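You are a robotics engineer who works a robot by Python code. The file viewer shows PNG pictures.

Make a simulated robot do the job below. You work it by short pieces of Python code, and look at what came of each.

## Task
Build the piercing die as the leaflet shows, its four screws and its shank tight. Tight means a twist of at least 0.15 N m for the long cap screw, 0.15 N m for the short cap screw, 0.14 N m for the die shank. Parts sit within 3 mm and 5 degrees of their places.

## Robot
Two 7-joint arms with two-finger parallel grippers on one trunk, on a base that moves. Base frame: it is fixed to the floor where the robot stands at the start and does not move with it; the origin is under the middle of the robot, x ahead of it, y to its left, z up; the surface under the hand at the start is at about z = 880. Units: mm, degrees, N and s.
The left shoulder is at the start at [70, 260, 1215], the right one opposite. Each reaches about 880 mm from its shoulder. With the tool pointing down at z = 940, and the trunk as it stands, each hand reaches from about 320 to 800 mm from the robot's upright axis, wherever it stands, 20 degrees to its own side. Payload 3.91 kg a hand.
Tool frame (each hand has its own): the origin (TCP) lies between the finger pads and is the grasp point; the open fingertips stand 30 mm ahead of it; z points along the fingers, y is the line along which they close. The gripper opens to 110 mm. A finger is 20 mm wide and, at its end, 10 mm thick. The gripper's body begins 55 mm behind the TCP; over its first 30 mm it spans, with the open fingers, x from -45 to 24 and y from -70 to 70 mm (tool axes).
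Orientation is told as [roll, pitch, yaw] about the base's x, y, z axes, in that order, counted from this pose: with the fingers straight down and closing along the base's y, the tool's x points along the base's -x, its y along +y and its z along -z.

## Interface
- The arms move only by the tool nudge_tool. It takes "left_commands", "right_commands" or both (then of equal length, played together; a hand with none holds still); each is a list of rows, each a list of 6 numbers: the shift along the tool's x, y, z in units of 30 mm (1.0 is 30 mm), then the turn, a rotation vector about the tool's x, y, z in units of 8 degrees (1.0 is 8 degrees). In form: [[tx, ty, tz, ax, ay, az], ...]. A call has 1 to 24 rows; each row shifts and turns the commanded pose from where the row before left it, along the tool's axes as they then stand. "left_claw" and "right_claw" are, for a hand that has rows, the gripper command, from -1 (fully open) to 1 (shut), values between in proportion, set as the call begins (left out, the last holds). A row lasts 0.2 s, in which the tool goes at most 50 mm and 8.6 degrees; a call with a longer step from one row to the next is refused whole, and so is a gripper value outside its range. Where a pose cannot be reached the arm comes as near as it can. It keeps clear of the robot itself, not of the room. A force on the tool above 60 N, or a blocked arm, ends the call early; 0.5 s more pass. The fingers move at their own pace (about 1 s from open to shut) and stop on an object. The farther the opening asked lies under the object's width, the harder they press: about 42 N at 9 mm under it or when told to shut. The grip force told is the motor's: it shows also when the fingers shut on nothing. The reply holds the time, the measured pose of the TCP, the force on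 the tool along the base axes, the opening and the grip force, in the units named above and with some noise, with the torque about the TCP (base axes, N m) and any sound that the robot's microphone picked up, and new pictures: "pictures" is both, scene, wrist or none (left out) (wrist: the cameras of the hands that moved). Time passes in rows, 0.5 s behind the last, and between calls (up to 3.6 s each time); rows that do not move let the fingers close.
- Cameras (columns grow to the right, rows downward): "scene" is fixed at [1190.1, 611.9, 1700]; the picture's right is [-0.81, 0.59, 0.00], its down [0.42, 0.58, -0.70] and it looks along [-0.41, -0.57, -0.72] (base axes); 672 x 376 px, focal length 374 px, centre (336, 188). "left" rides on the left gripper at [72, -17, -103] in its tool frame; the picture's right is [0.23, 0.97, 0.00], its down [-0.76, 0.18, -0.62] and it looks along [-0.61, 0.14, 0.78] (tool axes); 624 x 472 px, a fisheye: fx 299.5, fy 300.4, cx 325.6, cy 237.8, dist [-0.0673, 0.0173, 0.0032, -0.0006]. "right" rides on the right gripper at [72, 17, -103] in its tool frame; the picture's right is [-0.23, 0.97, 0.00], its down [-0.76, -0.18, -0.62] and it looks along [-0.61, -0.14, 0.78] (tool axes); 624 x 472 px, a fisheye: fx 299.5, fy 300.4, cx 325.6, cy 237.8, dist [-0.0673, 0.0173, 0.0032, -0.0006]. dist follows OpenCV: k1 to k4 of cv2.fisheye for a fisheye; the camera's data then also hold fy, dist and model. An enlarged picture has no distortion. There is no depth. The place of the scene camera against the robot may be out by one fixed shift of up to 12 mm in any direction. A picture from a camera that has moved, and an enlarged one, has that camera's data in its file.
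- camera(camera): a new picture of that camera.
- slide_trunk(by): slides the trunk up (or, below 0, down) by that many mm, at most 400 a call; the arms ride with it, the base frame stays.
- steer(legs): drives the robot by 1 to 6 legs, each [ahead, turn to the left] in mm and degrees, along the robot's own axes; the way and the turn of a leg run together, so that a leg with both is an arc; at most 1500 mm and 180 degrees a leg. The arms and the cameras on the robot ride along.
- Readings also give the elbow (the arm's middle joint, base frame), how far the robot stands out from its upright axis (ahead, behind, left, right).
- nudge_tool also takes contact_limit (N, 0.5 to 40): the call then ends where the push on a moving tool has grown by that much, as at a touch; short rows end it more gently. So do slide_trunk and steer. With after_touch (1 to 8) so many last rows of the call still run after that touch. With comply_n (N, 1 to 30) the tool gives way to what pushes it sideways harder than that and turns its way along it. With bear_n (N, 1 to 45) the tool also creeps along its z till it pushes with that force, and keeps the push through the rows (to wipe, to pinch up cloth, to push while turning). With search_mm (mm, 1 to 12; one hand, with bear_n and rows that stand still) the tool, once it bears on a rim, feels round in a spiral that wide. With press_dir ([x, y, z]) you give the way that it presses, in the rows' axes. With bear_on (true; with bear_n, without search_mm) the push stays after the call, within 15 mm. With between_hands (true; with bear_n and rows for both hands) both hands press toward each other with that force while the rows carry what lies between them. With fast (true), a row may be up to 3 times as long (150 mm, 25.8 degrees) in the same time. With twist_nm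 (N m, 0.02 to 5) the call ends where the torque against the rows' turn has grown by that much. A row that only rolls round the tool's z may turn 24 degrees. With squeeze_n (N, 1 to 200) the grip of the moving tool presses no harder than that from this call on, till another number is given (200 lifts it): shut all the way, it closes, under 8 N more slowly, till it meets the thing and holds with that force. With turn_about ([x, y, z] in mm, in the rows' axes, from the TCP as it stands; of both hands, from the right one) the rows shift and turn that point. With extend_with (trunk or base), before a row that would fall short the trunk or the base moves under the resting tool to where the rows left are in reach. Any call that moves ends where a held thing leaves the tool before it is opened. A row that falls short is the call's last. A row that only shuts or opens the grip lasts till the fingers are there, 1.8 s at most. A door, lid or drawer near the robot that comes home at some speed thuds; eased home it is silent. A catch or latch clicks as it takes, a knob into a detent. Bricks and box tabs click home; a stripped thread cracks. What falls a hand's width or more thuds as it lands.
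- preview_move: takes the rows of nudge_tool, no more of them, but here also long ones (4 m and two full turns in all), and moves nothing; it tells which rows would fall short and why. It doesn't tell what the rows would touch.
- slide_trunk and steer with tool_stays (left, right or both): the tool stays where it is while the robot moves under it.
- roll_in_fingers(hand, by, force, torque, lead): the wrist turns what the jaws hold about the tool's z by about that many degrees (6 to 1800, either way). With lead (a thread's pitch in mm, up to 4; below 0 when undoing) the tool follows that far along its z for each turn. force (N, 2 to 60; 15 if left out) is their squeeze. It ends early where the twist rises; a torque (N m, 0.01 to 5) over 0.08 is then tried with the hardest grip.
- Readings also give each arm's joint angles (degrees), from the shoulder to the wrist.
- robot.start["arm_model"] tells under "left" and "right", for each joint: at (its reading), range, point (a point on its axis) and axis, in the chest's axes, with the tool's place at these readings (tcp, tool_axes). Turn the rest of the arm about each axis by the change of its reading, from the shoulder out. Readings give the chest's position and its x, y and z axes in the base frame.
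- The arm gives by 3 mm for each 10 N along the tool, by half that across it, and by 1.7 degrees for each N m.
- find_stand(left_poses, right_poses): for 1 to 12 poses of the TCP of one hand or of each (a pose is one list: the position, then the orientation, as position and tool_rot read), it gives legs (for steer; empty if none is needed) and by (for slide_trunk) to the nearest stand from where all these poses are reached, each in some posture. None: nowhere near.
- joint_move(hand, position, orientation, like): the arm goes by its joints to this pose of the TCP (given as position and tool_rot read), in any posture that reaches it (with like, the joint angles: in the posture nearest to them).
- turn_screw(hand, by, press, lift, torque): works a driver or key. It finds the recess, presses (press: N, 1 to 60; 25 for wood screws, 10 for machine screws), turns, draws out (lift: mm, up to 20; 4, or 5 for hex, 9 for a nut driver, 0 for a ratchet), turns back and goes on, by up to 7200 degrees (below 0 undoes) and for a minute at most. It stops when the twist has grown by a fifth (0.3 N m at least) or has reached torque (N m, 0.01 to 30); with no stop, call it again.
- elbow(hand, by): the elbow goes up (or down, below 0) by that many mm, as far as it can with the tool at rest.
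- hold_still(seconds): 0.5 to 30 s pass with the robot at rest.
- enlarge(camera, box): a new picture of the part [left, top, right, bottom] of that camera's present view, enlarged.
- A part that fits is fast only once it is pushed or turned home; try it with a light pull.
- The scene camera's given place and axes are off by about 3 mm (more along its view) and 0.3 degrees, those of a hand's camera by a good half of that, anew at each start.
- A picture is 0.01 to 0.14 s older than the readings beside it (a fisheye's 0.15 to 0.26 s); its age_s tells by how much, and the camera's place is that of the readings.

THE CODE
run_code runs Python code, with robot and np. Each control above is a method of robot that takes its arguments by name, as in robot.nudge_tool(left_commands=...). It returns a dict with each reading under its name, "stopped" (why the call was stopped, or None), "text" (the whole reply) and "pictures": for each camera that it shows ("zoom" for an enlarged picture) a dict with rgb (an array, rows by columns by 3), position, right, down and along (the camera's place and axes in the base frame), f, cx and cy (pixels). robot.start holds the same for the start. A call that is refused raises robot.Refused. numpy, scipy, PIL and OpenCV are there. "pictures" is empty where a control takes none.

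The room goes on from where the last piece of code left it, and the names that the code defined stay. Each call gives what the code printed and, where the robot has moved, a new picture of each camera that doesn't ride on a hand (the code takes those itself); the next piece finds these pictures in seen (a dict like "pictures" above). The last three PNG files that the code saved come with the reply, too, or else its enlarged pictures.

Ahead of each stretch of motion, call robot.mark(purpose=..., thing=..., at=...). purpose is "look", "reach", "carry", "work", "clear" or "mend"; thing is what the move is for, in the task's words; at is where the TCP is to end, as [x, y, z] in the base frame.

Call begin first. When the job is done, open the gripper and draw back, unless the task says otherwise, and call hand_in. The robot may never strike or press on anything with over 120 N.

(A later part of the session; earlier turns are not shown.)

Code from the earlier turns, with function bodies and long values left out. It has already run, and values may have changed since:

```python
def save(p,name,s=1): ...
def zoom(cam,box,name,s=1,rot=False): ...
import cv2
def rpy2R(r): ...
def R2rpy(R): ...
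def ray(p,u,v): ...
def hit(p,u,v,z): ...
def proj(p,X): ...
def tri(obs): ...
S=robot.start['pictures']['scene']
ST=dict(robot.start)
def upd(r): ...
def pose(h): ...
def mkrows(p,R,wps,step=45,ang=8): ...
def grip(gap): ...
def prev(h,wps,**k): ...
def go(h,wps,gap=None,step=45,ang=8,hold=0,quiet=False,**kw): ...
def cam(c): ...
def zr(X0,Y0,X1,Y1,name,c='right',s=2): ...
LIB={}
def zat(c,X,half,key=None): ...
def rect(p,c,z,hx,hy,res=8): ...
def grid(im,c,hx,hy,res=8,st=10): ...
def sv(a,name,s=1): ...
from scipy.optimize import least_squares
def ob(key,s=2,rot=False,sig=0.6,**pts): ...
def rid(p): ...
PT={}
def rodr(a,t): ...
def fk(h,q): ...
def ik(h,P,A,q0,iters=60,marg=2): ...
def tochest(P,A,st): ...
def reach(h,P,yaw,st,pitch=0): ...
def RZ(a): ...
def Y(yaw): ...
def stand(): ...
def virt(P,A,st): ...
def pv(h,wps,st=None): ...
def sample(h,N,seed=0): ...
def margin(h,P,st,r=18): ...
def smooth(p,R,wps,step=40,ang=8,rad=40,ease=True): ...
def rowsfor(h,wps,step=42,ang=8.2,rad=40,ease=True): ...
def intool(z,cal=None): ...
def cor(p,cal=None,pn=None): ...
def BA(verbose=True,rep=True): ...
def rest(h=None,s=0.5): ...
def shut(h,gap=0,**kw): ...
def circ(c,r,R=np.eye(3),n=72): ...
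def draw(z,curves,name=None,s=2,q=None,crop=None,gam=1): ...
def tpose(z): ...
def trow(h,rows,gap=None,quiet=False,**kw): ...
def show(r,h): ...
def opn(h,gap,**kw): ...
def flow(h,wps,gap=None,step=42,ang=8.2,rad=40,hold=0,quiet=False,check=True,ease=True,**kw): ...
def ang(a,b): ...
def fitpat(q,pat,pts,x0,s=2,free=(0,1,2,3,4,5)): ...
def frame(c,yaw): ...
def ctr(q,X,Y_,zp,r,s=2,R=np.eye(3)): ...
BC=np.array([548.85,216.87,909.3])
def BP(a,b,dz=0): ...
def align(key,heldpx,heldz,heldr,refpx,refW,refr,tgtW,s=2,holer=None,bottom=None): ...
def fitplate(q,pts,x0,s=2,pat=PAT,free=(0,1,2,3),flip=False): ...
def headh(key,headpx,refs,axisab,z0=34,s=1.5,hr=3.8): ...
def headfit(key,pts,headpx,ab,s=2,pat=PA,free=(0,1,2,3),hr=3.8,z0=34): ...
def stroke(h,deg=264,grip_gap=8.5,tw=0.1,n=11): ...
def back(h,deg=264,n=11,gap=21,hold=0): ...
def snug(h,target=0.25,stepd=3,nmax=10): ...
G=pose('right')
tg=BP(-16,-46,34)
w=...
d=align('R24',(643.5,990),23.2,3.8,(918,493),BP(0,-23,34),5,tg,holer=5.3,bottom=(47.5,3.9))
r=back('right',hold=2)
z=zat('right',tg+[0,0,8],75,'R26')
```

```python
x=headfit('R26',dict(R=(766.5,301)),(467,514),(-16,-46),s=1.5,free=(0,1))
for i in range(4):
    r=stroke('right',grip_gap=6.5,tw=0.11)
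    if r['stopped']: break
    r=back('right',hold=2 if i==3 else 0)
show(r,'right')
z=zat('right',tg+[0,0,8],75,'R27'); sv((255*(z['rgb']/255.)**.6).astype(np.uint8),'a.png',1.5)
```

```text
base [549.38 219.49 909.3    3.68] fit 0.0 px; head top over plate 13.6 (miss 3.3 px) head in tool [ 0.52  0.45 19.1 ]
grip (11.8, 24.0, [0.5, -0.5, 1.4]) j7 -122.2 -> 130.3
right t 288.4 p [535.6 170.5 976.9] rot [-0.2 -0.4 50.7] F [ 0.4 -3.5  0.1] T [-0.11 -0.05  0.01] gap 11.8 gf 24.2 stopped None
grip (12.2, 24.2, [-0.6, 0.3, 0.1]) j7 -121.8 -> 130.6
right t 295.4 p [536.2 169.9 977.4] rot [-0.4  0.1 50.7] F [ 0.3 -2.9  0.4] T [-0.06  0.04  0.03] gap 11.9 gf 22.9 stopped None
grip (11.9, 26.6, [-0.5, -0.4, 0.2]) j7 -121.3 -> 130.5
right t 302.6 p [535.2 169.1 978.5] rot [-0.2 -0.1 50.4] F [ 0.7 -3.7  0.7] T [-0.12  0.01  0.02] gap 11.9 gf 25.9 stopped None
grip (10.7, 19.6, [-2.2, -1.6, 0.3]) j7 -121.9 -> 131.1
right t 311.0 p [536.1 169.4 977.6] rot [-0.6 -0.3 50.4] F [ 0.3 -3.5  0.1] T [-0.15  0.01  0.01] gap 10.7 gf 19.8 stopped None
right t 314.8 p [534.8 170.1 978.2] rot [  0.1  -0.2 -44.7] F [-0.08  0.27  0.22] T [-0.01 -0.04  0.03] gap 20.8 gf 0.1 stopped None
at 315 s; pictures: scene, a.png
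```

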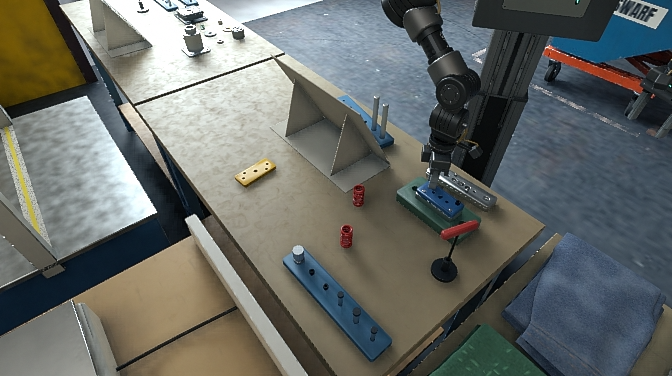

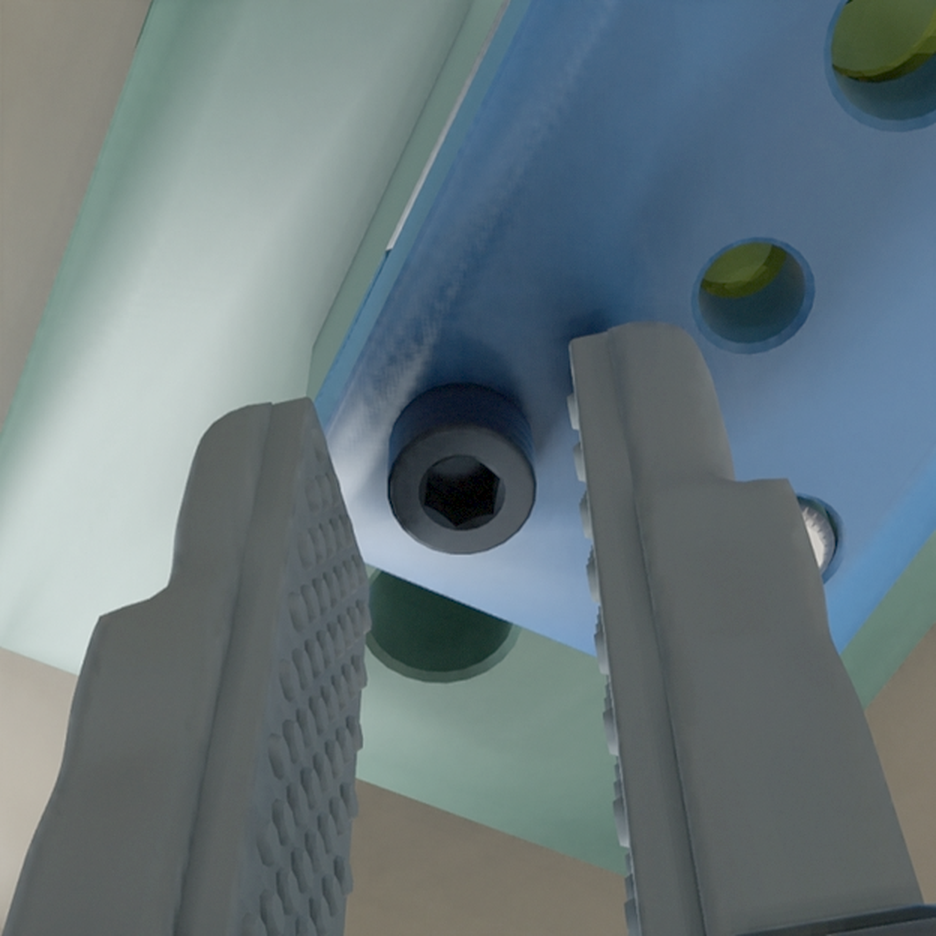

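```python
x=headfit('R27',dict(R=(753,295)),(462,492),(-16,-46),s=1.5,free=(0,1))
r=trow('right',[[0,0,1.6]],quiet=True)
r=shut('right'); y0=ST['right_tool_rot'][2]
r=trow('right',[[0,0,0,0,0,14]]*20,twist_nm=0.15); print('turned',(y0-r['right_tool_rot'][2])%360, r['right_joint angles'])
```

```text
base [546.62 217.84 909.3    3.68] fit 0.0 px; head top over plate 11.4 (miss 2.8 px) head in tool [ 1.5  -0.31 23.49]
right t 316.2 p [535.6 171.3 977.9] rot [  0.1  -0.2 -45. ] F [0.45 0.07 0.01] T [-0.01  0.   -0.02] gap 11.9 gf 41.9 stopped None
right t 319.4 p [535.6 170.6 977.2] rot [ -0.4   0.5 143.9] F [ 1.7  2.  -0.5] T [ 0.05 -0.05 -0.17] gap 10.6 gf 41.9 stopped stopped in row 14 (right hand): the torque grew by the amount asked; the commanded pose is now the measured one
    stopped in row 14 (right hand): the torque grew by the amount asked; the commanded pose is now the measured one
turned 171.1 [76.6, 20.7, -99.1, 75.8, -73.4, -9.4, 37.2]
at 319 s; pictures: scene
```

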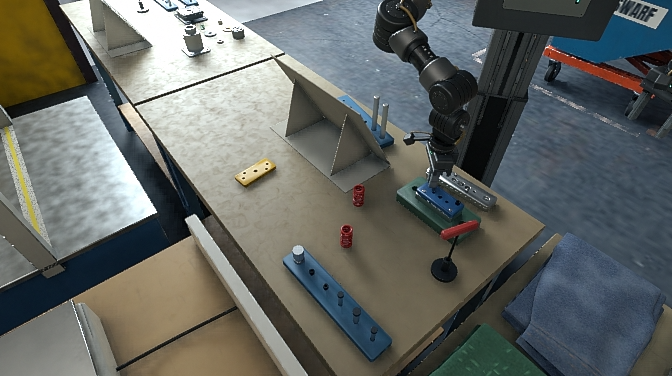

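```python
r=snug('right',0.27,3,8)
for i in range(3):
    r=rest(); print(r['right_tool_rot'],r['right_wrist_torque'])
z=zat('right',tg+[0,0,8],45,'R28'); sv((255*(z['rgb']/255.)**.5).astype(np.uint8),'a.png',1.5)
```

```text
[(141.8, 0.14), (138.9, 0.28)]
right t 320.3 p [535.5 170.7 977.2] rot [ -0.5   0.4 138.9] F [1.2 2.8 0. ] T [0.07 0.01 0.28] gap 10.6 gf 41.8 stopped None
[-0.5, 0.5, 138.6] [0.06, 0.04, 0.22]
[-0.5, 0.5, 138.5] [0.03, 0.09, 0.13]
[-0.6, 0.3, 138.4] [0.02, 0.03, 0.08]
at 322 s; pictures: scene, a.png
```

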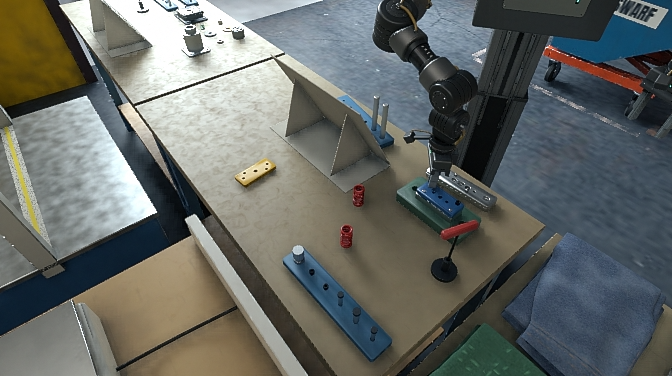

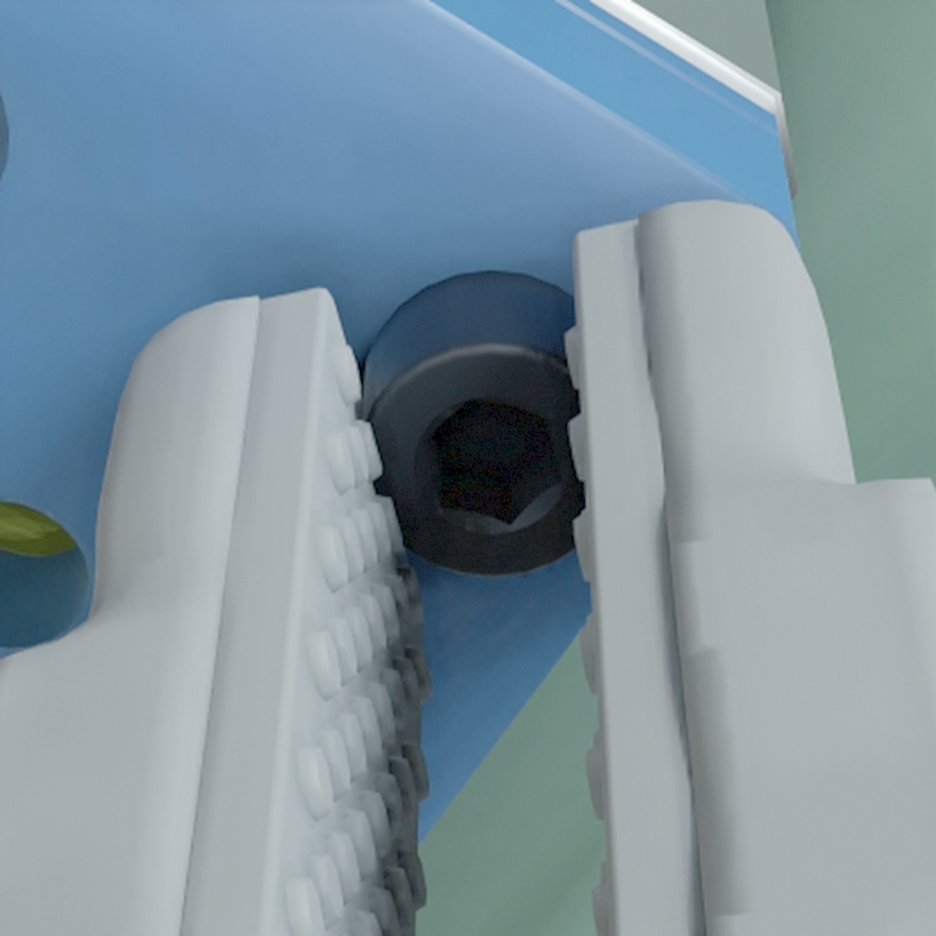

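```python
def hexview(z,px,zt,s=1.5,gam=.45):
    q=cor(z); c=hit(q,px[0]/s,px[1]/s,zt); im=rect(q,c,zt,7,7,30); return (255*(im/255.)**gam).astype(np.uint8)
def rotdiff(a,b,r0=2.8,r1=4.0):
    def pol(im):
        g=cv2.GaussianBlur(im.astype(np.float32).mean(2),(0,0),2); P=cv2.warpPolar(g,(210,1440),(209.5,209.5),210,cv2.INTER_LINEAR)[:,int(r0*30):int(r1*30)].mean(1)
        return np.fft.fft(P)[6]
    return np.degrees(np.angle(pol(b)/pol(a)))/6
a=hexview(LIB['R28'],(490,467),951.5); y0=ST['right_tool_rot'][2]
r=trow('right',[[0,0,0,0,0,5]]); rest(); show(ST,'right')
z=zat('right',tg+[0,0,8],45,'R29'); print([(LIB[k]['cx'],LIB[k]['cy'],LIB[k]['f']) for k in('R28','R29')])
px=(490+(z['cx']-LIB['R28']['cx'])*1.5,467+(z['cy']-LIB['R28']['cy'])*1.5)
b=hexview(z,px,951.5); print('tool turned',y0-ST['right_tool_rot'][2],'hex turned',rotdiff(a,b))
sv(np.hstack([a,b]),'a.png')
```

```text
right t 322.4 p [535.6 170.6 977.2] rot [ -0.6   0.2 134.1] F [ 0.1  3.1 -0.4] T [0.08 0.   0.31] gap 10.7 gf 41.5 stopped None
right t 322.9 p [535.6 170.6 977.2] rot [ -0.6   0.2 133.9] F [-0.2   3.41  0.17] T [0.03 0.08 0.18] gap 10.7 gf 42.1 stopped None
[(323.2, 628.8, 1982.2), (344.6, 615.2, 1985.1)]
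tool turned 4.5 hex turned -1.9236645
at 323 s; pictures: scene, a.png
```

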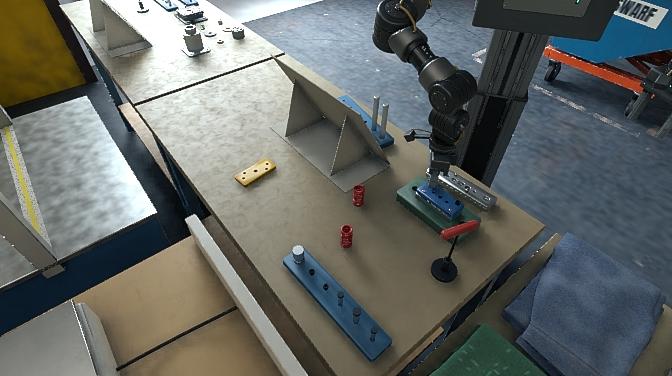

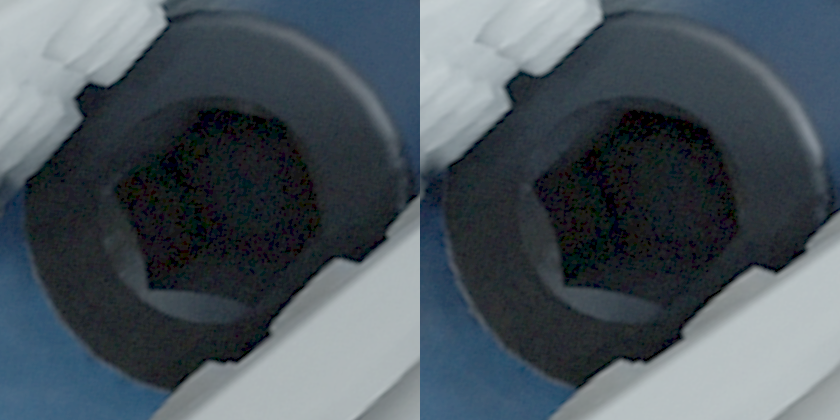

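```python
print(PT['post1'],PT['post2'])
robot.mark(purpose='clear',thing='long cap screw',at=[535,170,1040])
opn('right',36); p,R=pose('right')
P1=np.array(PT['post1'])
robot.mark(purpose='reach',thing='guide post',at=[P1[0],P1[1],1025])
w=[(p+[0,0,70],Y(-205),35),([500,20,1095],Y(-145)),([P1[0],P1[1],1095],Y(-96),15),([P1[0],P1[1],1072],Y(-96))]
flow('right',w,hold=2,ang=8.4)
z=zat('right',P1,60,'R30'); draw(z,[circ(P1,6.6)],'a.png',s=1.5); print(proj(cor(z),P1)*1.5)
z=zat('scene',BP(0,0,40),31,'S17'); draw(z,[circ(BP(-16,46,42),6.5),circ(BP(-16,-46,42),6.5),circ(BP(16,48,34),6.2),circ(BP(16,-43,34),6.2),circ(BP(0,-84),10.2)],'b.png',s=3,crop=(450,250,1500,950),gam=.7)
```

```text
[ 465.09 -115.24 1029.91] [ 459.21 -166.43 1029.87]
right t 328.4 p [ 464.5 -115.1 1072.9] rot [  0.1  -0.2 -95.8] F [ 0.02  0.36 -0.02] T [-0.01 -0.01  0.02] gap 35.3 gf 0.1 stopped None
    from [535.7 170.2 978.9] [ -0.7   0.2 133.3] err [-0.59  0.14  0.9 ] q [ 101.   63. -123.  137.  -70.  -13.  -67.] chest z 1402.6
[[472.45 512.5 ]]
at 328 s; pictures: scene, a.png, b.png
```

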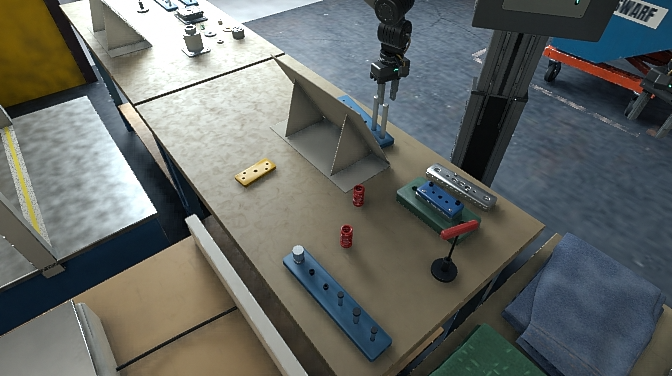

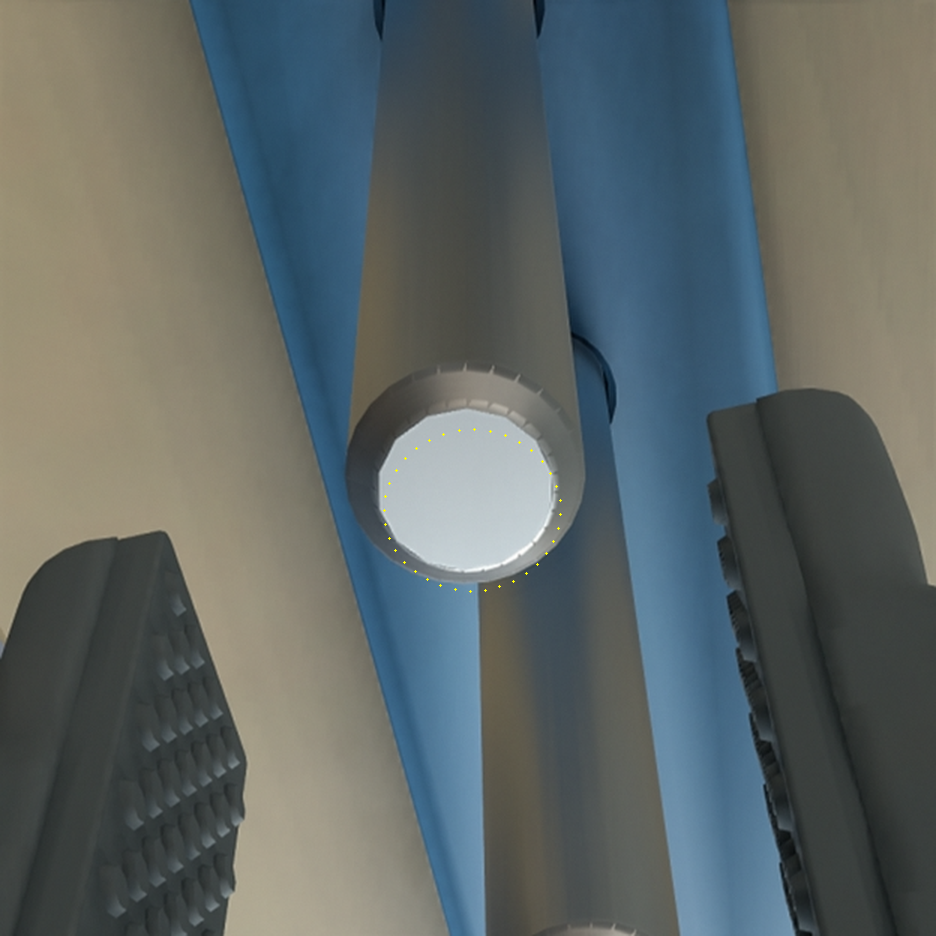

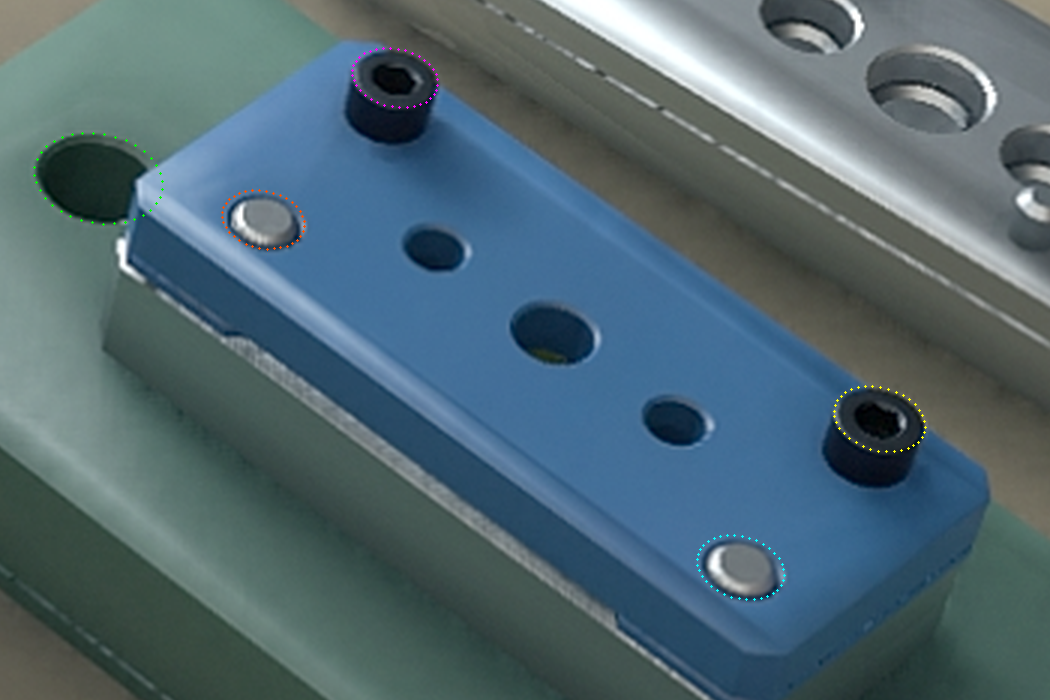

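```python
z=LIB['R30']; P1=ctr(cor(z),466,490,1029.9,6.6,1.5); print(P1)
flow('right',[([P1[0],P1[1],1055],Y(-96)),([P1[0],P1[1],1028],Y(-96))],step=14,hold=1)
r=shut('right'); G=pose('right')
tg=BP(0,84)
robot.mark(purpose='carry',thing='guide post',at=list(tg+[0,0,117]))
w=[(G[0]+[0,0,48],G[1],22),([500,20,1112],Y(-94)),(tg+[0,1,205],Y(-90),25),(tg+[0,1,157],Y(-90))]
flow('right',w,step=36,hold=2)
z=zat('right',tg+[0,0,10],60,'R31'); sv((255*(z['rgb']/255.)**.75).astype(np.uint8),'a.png',2)
print((proj(cor(z),[tg,BP(16,48,34)])*2).round())
z=zat('scene',tg+[0,0,15],31,'S18'); tp,tR=pose('right'); draw(z,[circ(tg,10.2),circ(tp+tR@[0,0,140],9,tR)],'b.png',s=4,crop=(1050,450,1650,1000))
```

```text
[ 465.17 -113.52 1029.9 ]
right t 329.8 p [ 466.1 -114.1 1028.4] rot [  0.1  -0.2 -96. ] F [ 0.  -0.8  0. ] T [ 0.   -0.01  0.  ] gap 35.3 gf 0.1 stopped None
    from [ 464.5 -115.1 1072.9] [  0.1  -0.2 -95.8] err [ 0.93 -0.58  0.4 ] q [  93.   61. -124.  132.  -65.  -19.  -72.] chest z 1402.5
right t 330.5 p [ 466.2 -114.  1028.2] rot [  0.1  -0.2 -96. ] F [-0.25  0.    0.29] T [-0.01  0.    0.02] gap 17.6 gf 42.0 stopped None
right t 334.6 p [ 543.1  303.2 1066.6] rot [ -0.1   0.1 -90.1] F [-0.02  0.07 -2.72] T [ 0.    0.03 -0.01] gap 17.6 gf 42.6 stopped None
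    from [ 466.2 -114.  1028.2] [  0.1  -0.2 -96. ] err [-0.36  1.5   0.3 ] q [  92.   -4. -122.   46.  -67.   23.  -89.] chest z 1403.0
[[ 630.  674.]
 [ 892. 1096.]]
at 335 s; pictures: scene, a.png, b.png
```

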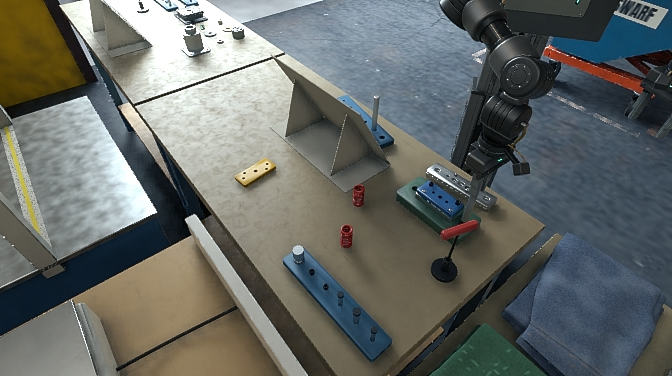

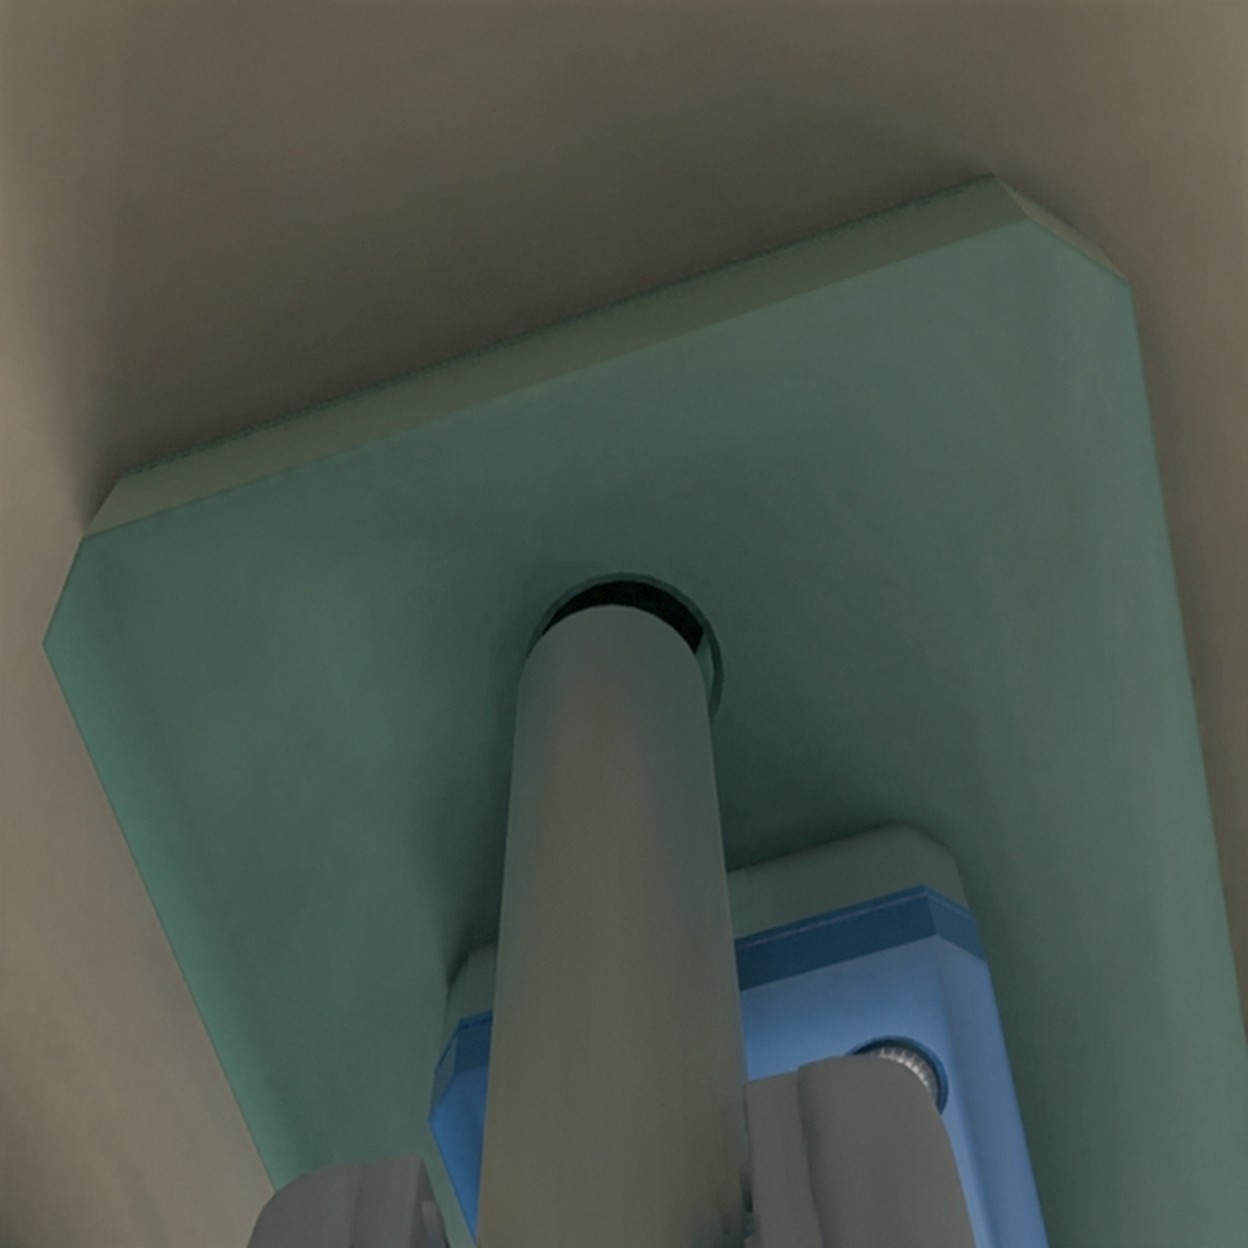

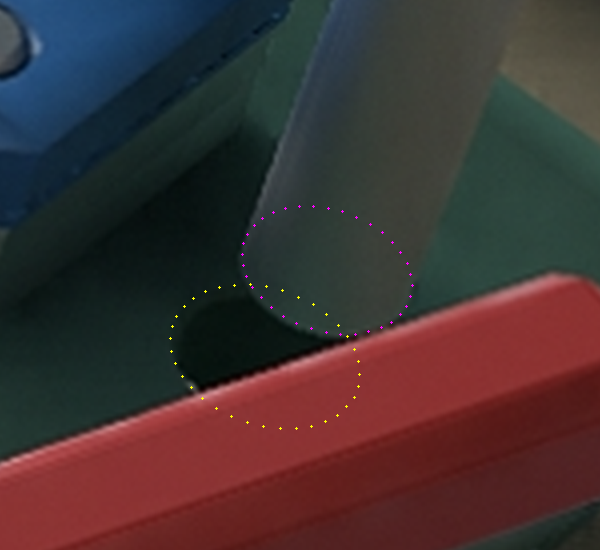

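```python
def ext(q,zp,r,s=2,c0=(0,0),**e):
    """circle centre in plane z=zp from box sides l,r_,t,b or mid column m"""
    def f(c):
        p=proj(q,circ([c[0],c[1],zp],r))*s; lo,hi=p.min(0),p.max(0); v=dict(l=lo[0],t=lo[1],r_=hi[0],b=hi[1],m=(lo[0]+hi[0])/2)
        return [v[k]-x for k,x in e.items()]
    return np.r_[least_squares(f,c0).x,zp]
z=LIB['R31']; qi=intool(z); tp,tR=z['tp'],z['tR']; zh=tp[2]-BC[2]
hole=ext(qi,zh,10.1,t=572,r_=723); end=ext(qi,140.5,9,t=604,m=612.5); print(hole,end,tR.T@(tg-tp))
d=hole-end
robot.mark(purpose='work',thing='guide post',at=list(tg+[0,0,117]))
r=trow('right',[[d[0]/2,d[1]/2,4]]*2+[[0,0,4]]*11,contact_limit=16)
```

```text
[ -3.02  -0.09 157.3 ] [ -0.29  -0.56 140.5 ] [ -2.78   0.64 157.29]
right t 337.8 p [ 543.6  301.9 1027.7] rot [ -0.5   0.1 -90.1] F [-1.3  1.6 -0.1] T [ 0.13  0.05 -0.01] gap 17.6 gf 41.7 stopped stopped in row 13 (right hand): the force on the tool changed by as much as was asked; the commanded pose now lies on the row's line, as far along as the tool got
    stopped in row 13 (right hand): the force on the tool changed by as much as was asked; the commanded pose now lies on the row's line, as far along as the tool got
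at 338 s; pictures: scene
```

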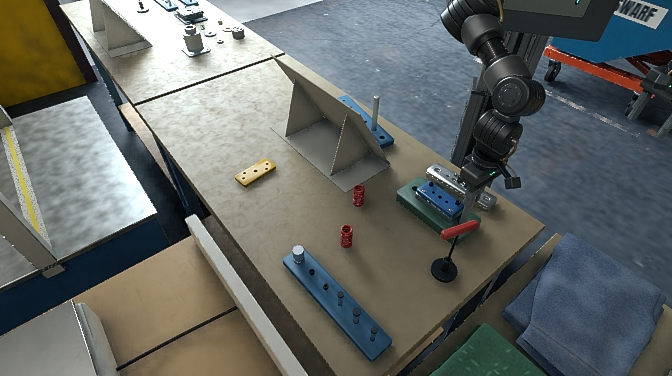

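```python
robot.mark(purpose='clear',thing='guide post',at=[543,302,1085])
opn('right',36); p,R=pose('right')
P2=np.array(PT['post2'])+[0,1,0]
robot.mark(purpose='reach',thing='guide post',at=[P2[0],P2[1],1028])
w=[(p+[0,0,62],R,22),([500,20,1090],Y(-94)),([P2[0],P2[1],1088],Y(-96),12),([P2[0],P2[1],1070],Y(-96))]
flow('right',w,hold=2)
z=zat('right',P2,60,'R32'); draw(z,[circ(P2,6.6)],'a.png',s=1.5); print(proj(cor(z),P2)*1.5)
z=zat('scene',BP(0,60,70),31,'S19'); draw(z,[circ(BP(0,84,119),6.6),circ(BP(0,84),10.2)],'b.png',s=2)
```

```text
right t 342.4 p [ 460.6 -164.5 1070.1] rot [  0.    0.1 -95.9] F [-0.08  0.18  0.  ] T [-0.03  0.04  0.02] gap 36.6 gf 0.0 stopped None
    from [ 543.1  299.7 1025.9] [ -0.3   0.1 -90.1] err [1.39 0.93 0.1 ] q [ 100.   73. -121.  139.  -73.  -14.  -75.] chest z 1400.0
[[468.45 516.89]]
at 342 s; pictures: scene, a.png, b.png
```

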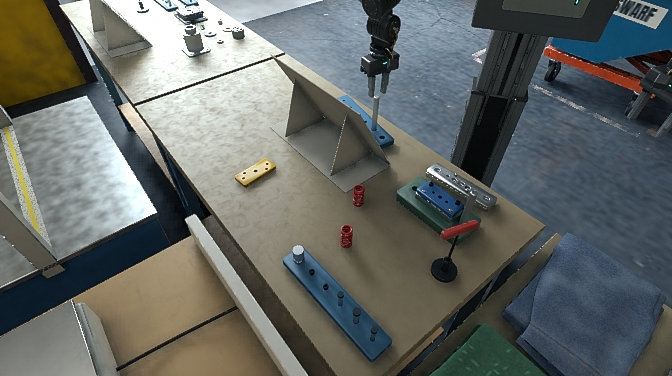

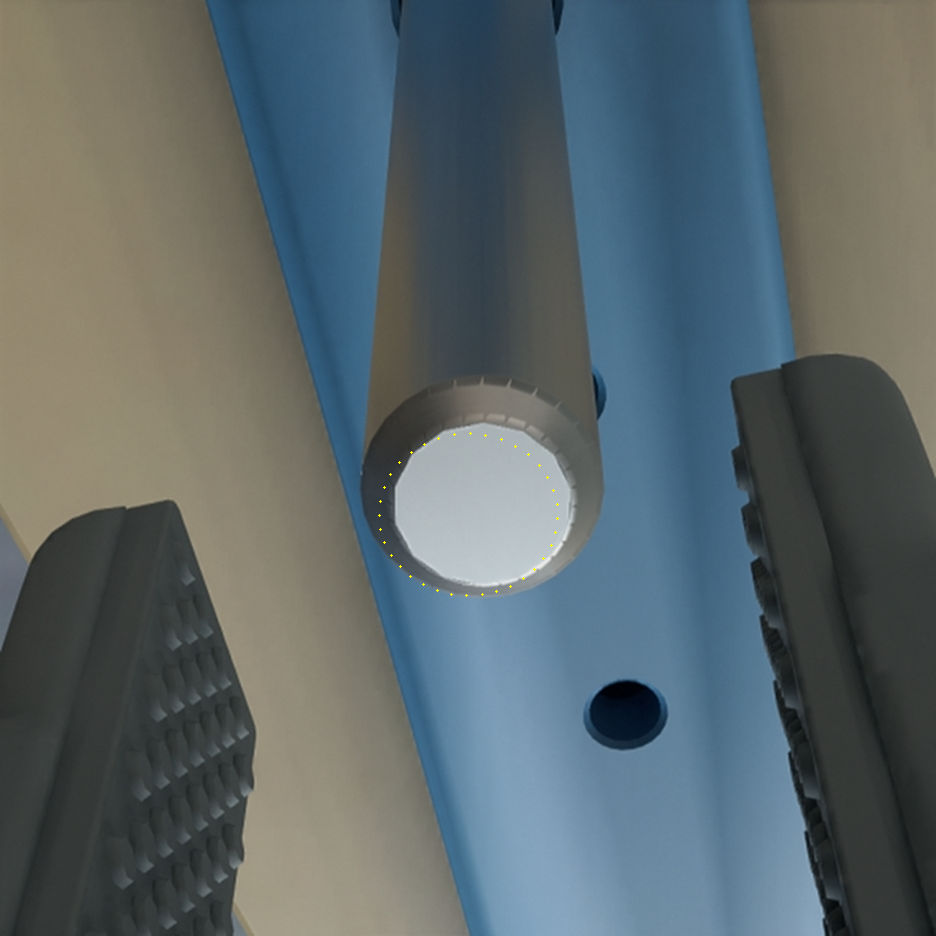

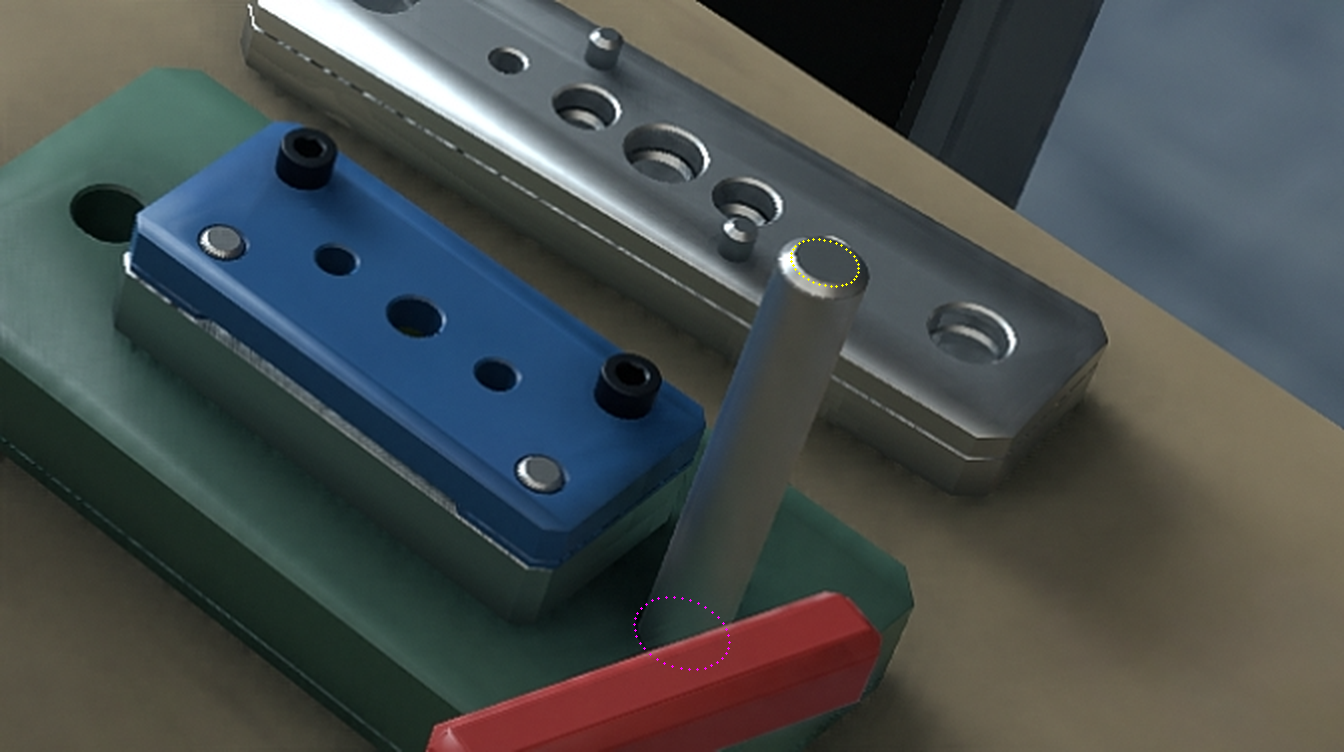

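```python
z=LIB['R32']; P2=ctr(cor(z),483,504,1029.9,6.6,1.5); print(P2)
flow('right',[([P2[0],P2[1],1055],Y(-96)),([P2[0],P2[1],1028],Y(-96))],step=14,hold=1)
r=shut('right'); G=pose('right')
tg=BP(0,-84)
robot.mark(purpose='carry',thing='guide post',at=list(tg+[0,0,117]))
w=[(G[0]+[0,0,42],G[1],20),([490,-10,1085],Y(-94),60),(tg+[0,-1,180],Y(-90),12),(tg+[0,-1,162],Y(-90))]
flow('right',w,step=34,hold=2)
z=zat('right',tg+[0,0,10],60,'R33'); sv((255*(z['rgb']/255.)**.75).astype(np.uint8),'a.png',2)
z=zat('scene',tg+[0,0,15],31,'S20'); tp,tR=pose('right'); draw(z,[circ(tg,10.2),circ(tp+tR@[0,0,140.5],9,tR)],'b.png',s=4,crop=(1050,450,1650,1000))
```

```text
[ 460.52 -164.93 1029.9 ]
right t 343.7 p [ 460.  -164.4 1026.7] rot [  0.    0.  -95.9] F [ 0.6 -0.2 -0.1] T [0.03 0.01 0.01] gap 36.6 gf 0.0 stopped None
    from [ 460.6 -164.5 1070.1] [  0.    0.1 -95.9] err [-0.52  0.53 -1.3 ] q [  94.   72. -125.  134.  -65.  -20.  -80.] chest z 1400.4
right t 344.5 p [ 460.  -164.4 1026.7] rot [  0.    0.  -95.9] F [-0.31  0.13  0.06] T [-0.02  0.02  0.03] gap 17.6 gf 42.0 stopped None
right t 347.4 p [ 555.2  132.  1073. ] rot [  0.2   0.  -90.3] F [ 0.11  0.59 -3.37] T [ 0.02  0.   -0.04] gap 17.6 gf 42.2 stopped None
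    from [ 460.  -164.4 1026.7] [  0.    0.  -95.9] err [ 0.96 -0.04  1.7 ] q [  96.   27. -115.   91.  -68.    5.  -79.] chest z 1401.6
at 347 s; pictures: scene, a.png, b.png
```

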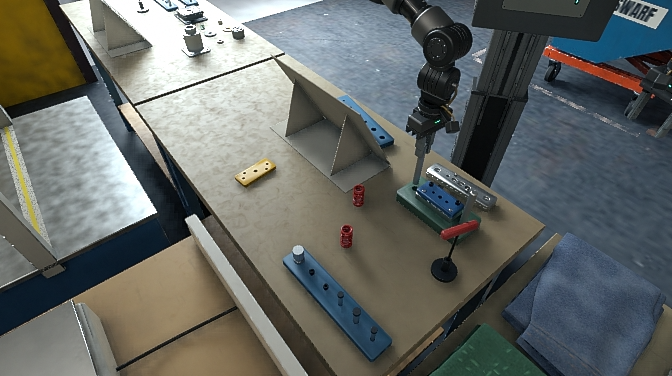

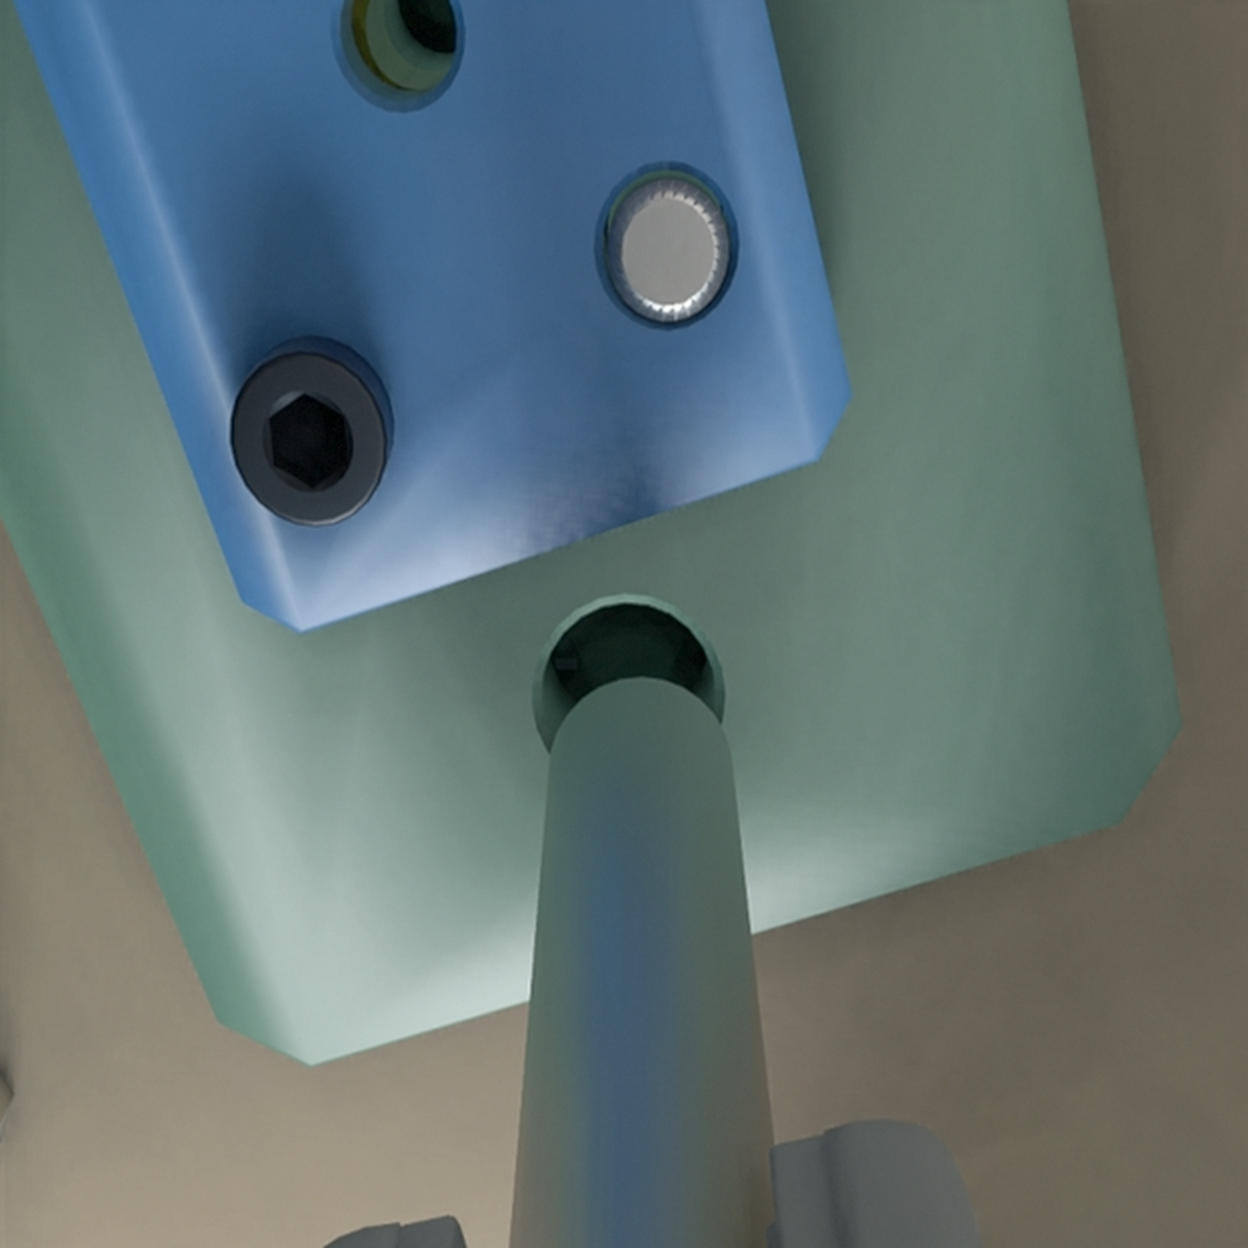

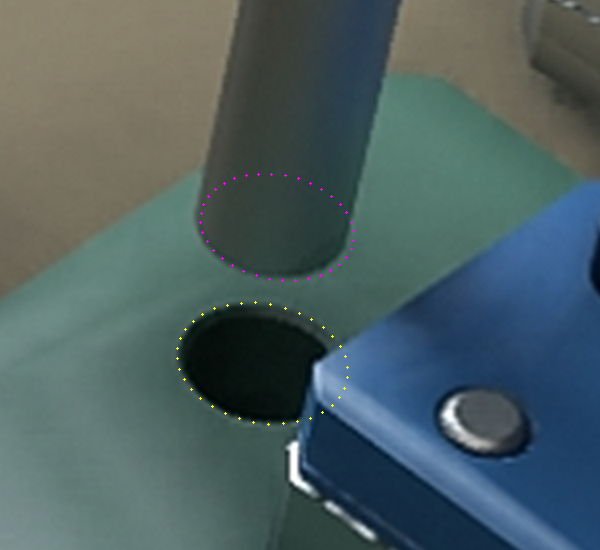

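```python
z=LIB['R33']; qi=intool(z); tp,tR=z['tp'],z['tR']; zh=tp[2]-BC[2]
hole=ext(qi,zh,10.1,t=593,m=628.5); end=ext(qi,139.2,9,t=677,m=641.5); print(hole,end,tR.T@(tg-tp))
d=hole-end
robot.mark(purpose='work',thing='guide post',at=list(tg+[0,0,116]))
r=trow('right',[[d[0]/2,d[1]/2,4.5]]*2+[[0,0,4.5]]*12,contact_limit=16)
Sc=cor(S)
z=zat('scene',[770,110,910],31,'S21'); sv(z['rgb'],'a.png',2)
```

```text
[  1.14  -1.77 163.7 ] [  0.26  -0.57 139.2 ] [  1.04  -1.54 163.7 ]
right t 350.6 p [ 555.1  132.3 1026.9] rot [  0.    0.  -90.3] F [-1.1  0.9  0.3] T [ 0.21  0.03 -0.03] gap 17.6 gf 41.9 stopped stopped in row 14 (right hand): the force on the tool changed by as much as was asked; the commanded pose now lies on the row's line, as far along as the tool got
    stopped in row 14 (right hand): the force on the tool changed by as much as was asked; the commanded pose now lies on the row's line, as far along as the tool got
at 351 s; pictures: scene, a.png
```

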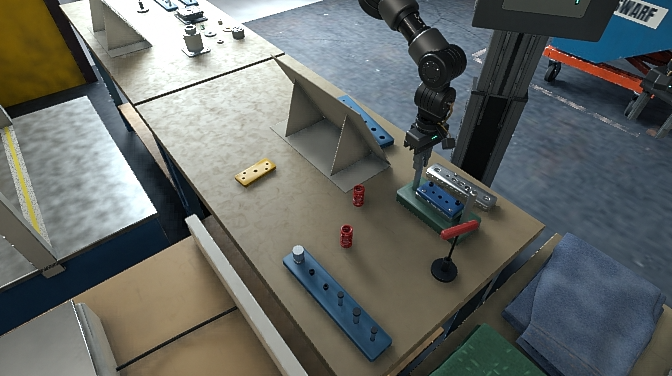

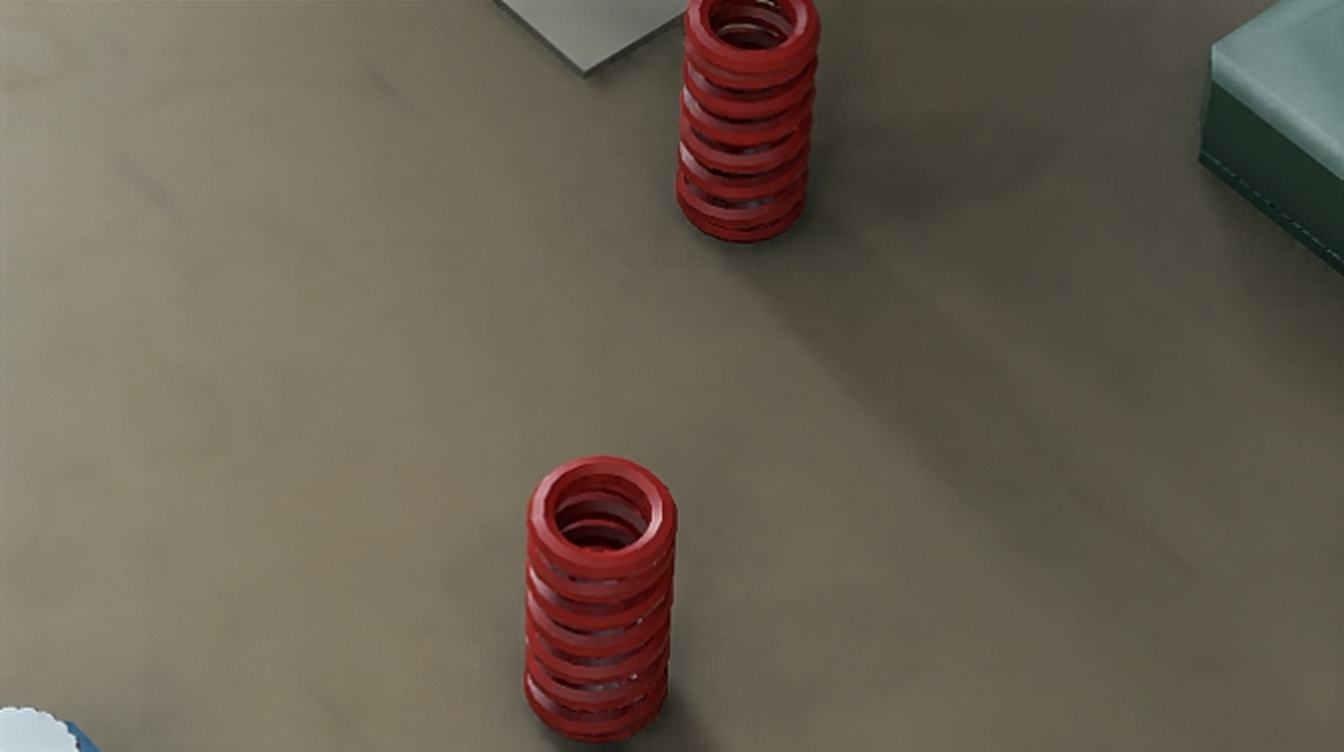

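```python
robot.mark(purpose='clear',thing='guide post',at=[450,50,1280])
opn('right',36); p,R=pose('right')
flow('right',[(p+[0,0,75],R,35),([455,45,1280],Y(-80))])
q=cor(LIB['S21'])
def vfit(q,bot,top,s=2):
    B=hit(q,bot[0]/s,bot[1]/s,880); hs=np.arange(900,1000,.25); e=[np.linalg.norm(proj(q,[B[0],B[1],h])[0]*s-top) for h in hs]; return B,hs[np.argmin(e)],min(e)
B1=ext(q,880,15.5,c0=(712,65),b=243,m=741); B2=ext(q,880,15.5,c0=(827,158),b=745,m=597); print(B1,B2)
for B,t in((B1,(752,25)),(B2,(602,508))): print(vfit(q,proj(q,B)[0]*2,t))
z=zat('scene',BP(0,0,70),34,'S22'); draw(z,[circ(BP(0,84,119),6.6),circ(BP(0,-84,119),6.6)],'a.png',s=2)
for st in [(165,30,0,192),(165,30,0,212),(172,30,3,212),(165,30,-4,212)]:
    w=[([760,170,1100],Y(-90)),([*B2[:2],1000],Y(-90)),([*B2[:2],958],Y(-90)),([*B2[:2],1010],Y(-90)),(BP(0,84,210),Y(-90)),(BP(0,84,78),Y(-90)),(BP(0,84,160),Y(-90)),([712,100,1050],Y(-90)),([*B1[:2],958],Y(-90)),([712,100,1050],Y(-90)),(BP(0,-84,210),Y(-90)),(BP(0,-84,78),Y(-90)),(BP(0,-84,160),Y(-90)),([422,194,1000],Y(-82)),([422,194,914],Y(-82)),([422,194,1000],Y(-82)),([480,200,1075],Y(-82)),(BP(0,0,165),Y(-86))]
    print(st,[margin('left',P,st) for P,_ in w]); print('   ',pv('left',w,st))
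```

```text
right t 353.7 p [ 455.6   47.  1280.8] rot [ -0.2  -0.1 -80. ] F [-0.4 -0.1 -0.5] T [-0.05  0.    0.01] gap 36.6 gf 0.1 stopped None
    from [ 554.   130.7 1024.2] [  0.1   0.2 -90.3] err [0.6 2.  0.8] q [ 129.   36. -114.  127.  -71.   26.  -65.] chest z 1400.4
[707.06  60.31 880.  ] [822.13 155.32 880.  ]
(array([707.06,  60.31, 880.  ]), np.float64(938.75), np.float64(0.14642835567679743))
(array([822.13, 155.32, 880.  ]), np.float64(943.0), np.float64(1.39244142906181))
(165, 30, 0, 192) [22, 19, 19, 19, 11, 23, 14, 23, 20, 23, 19, 23, 21, 6, 17, 6, 5, 17]
    every row is in reach
(165, 30, 0, 212) [19, 20, 15, 20, 13, 23, 17, 23, 18, 23, 21, 23, 25, 9, 21, 9, 7, 19]
    every row is in reach
(172, 30, 3, 212) [19, 13, 9, 16, 13, 25, 16, 22, 16, 22, 23, 23, 25, 10, 18, 10, 9, 18]
    every row is in reach
(165, 30, -4, 212) [22, 21, 23, 22, 8, 21, 13, 24, 25, 24, 18, 22, 20, 6, 18, 6, 4, 13]
    every row is in reach
at 354 s; pictures: scene, a.png
```

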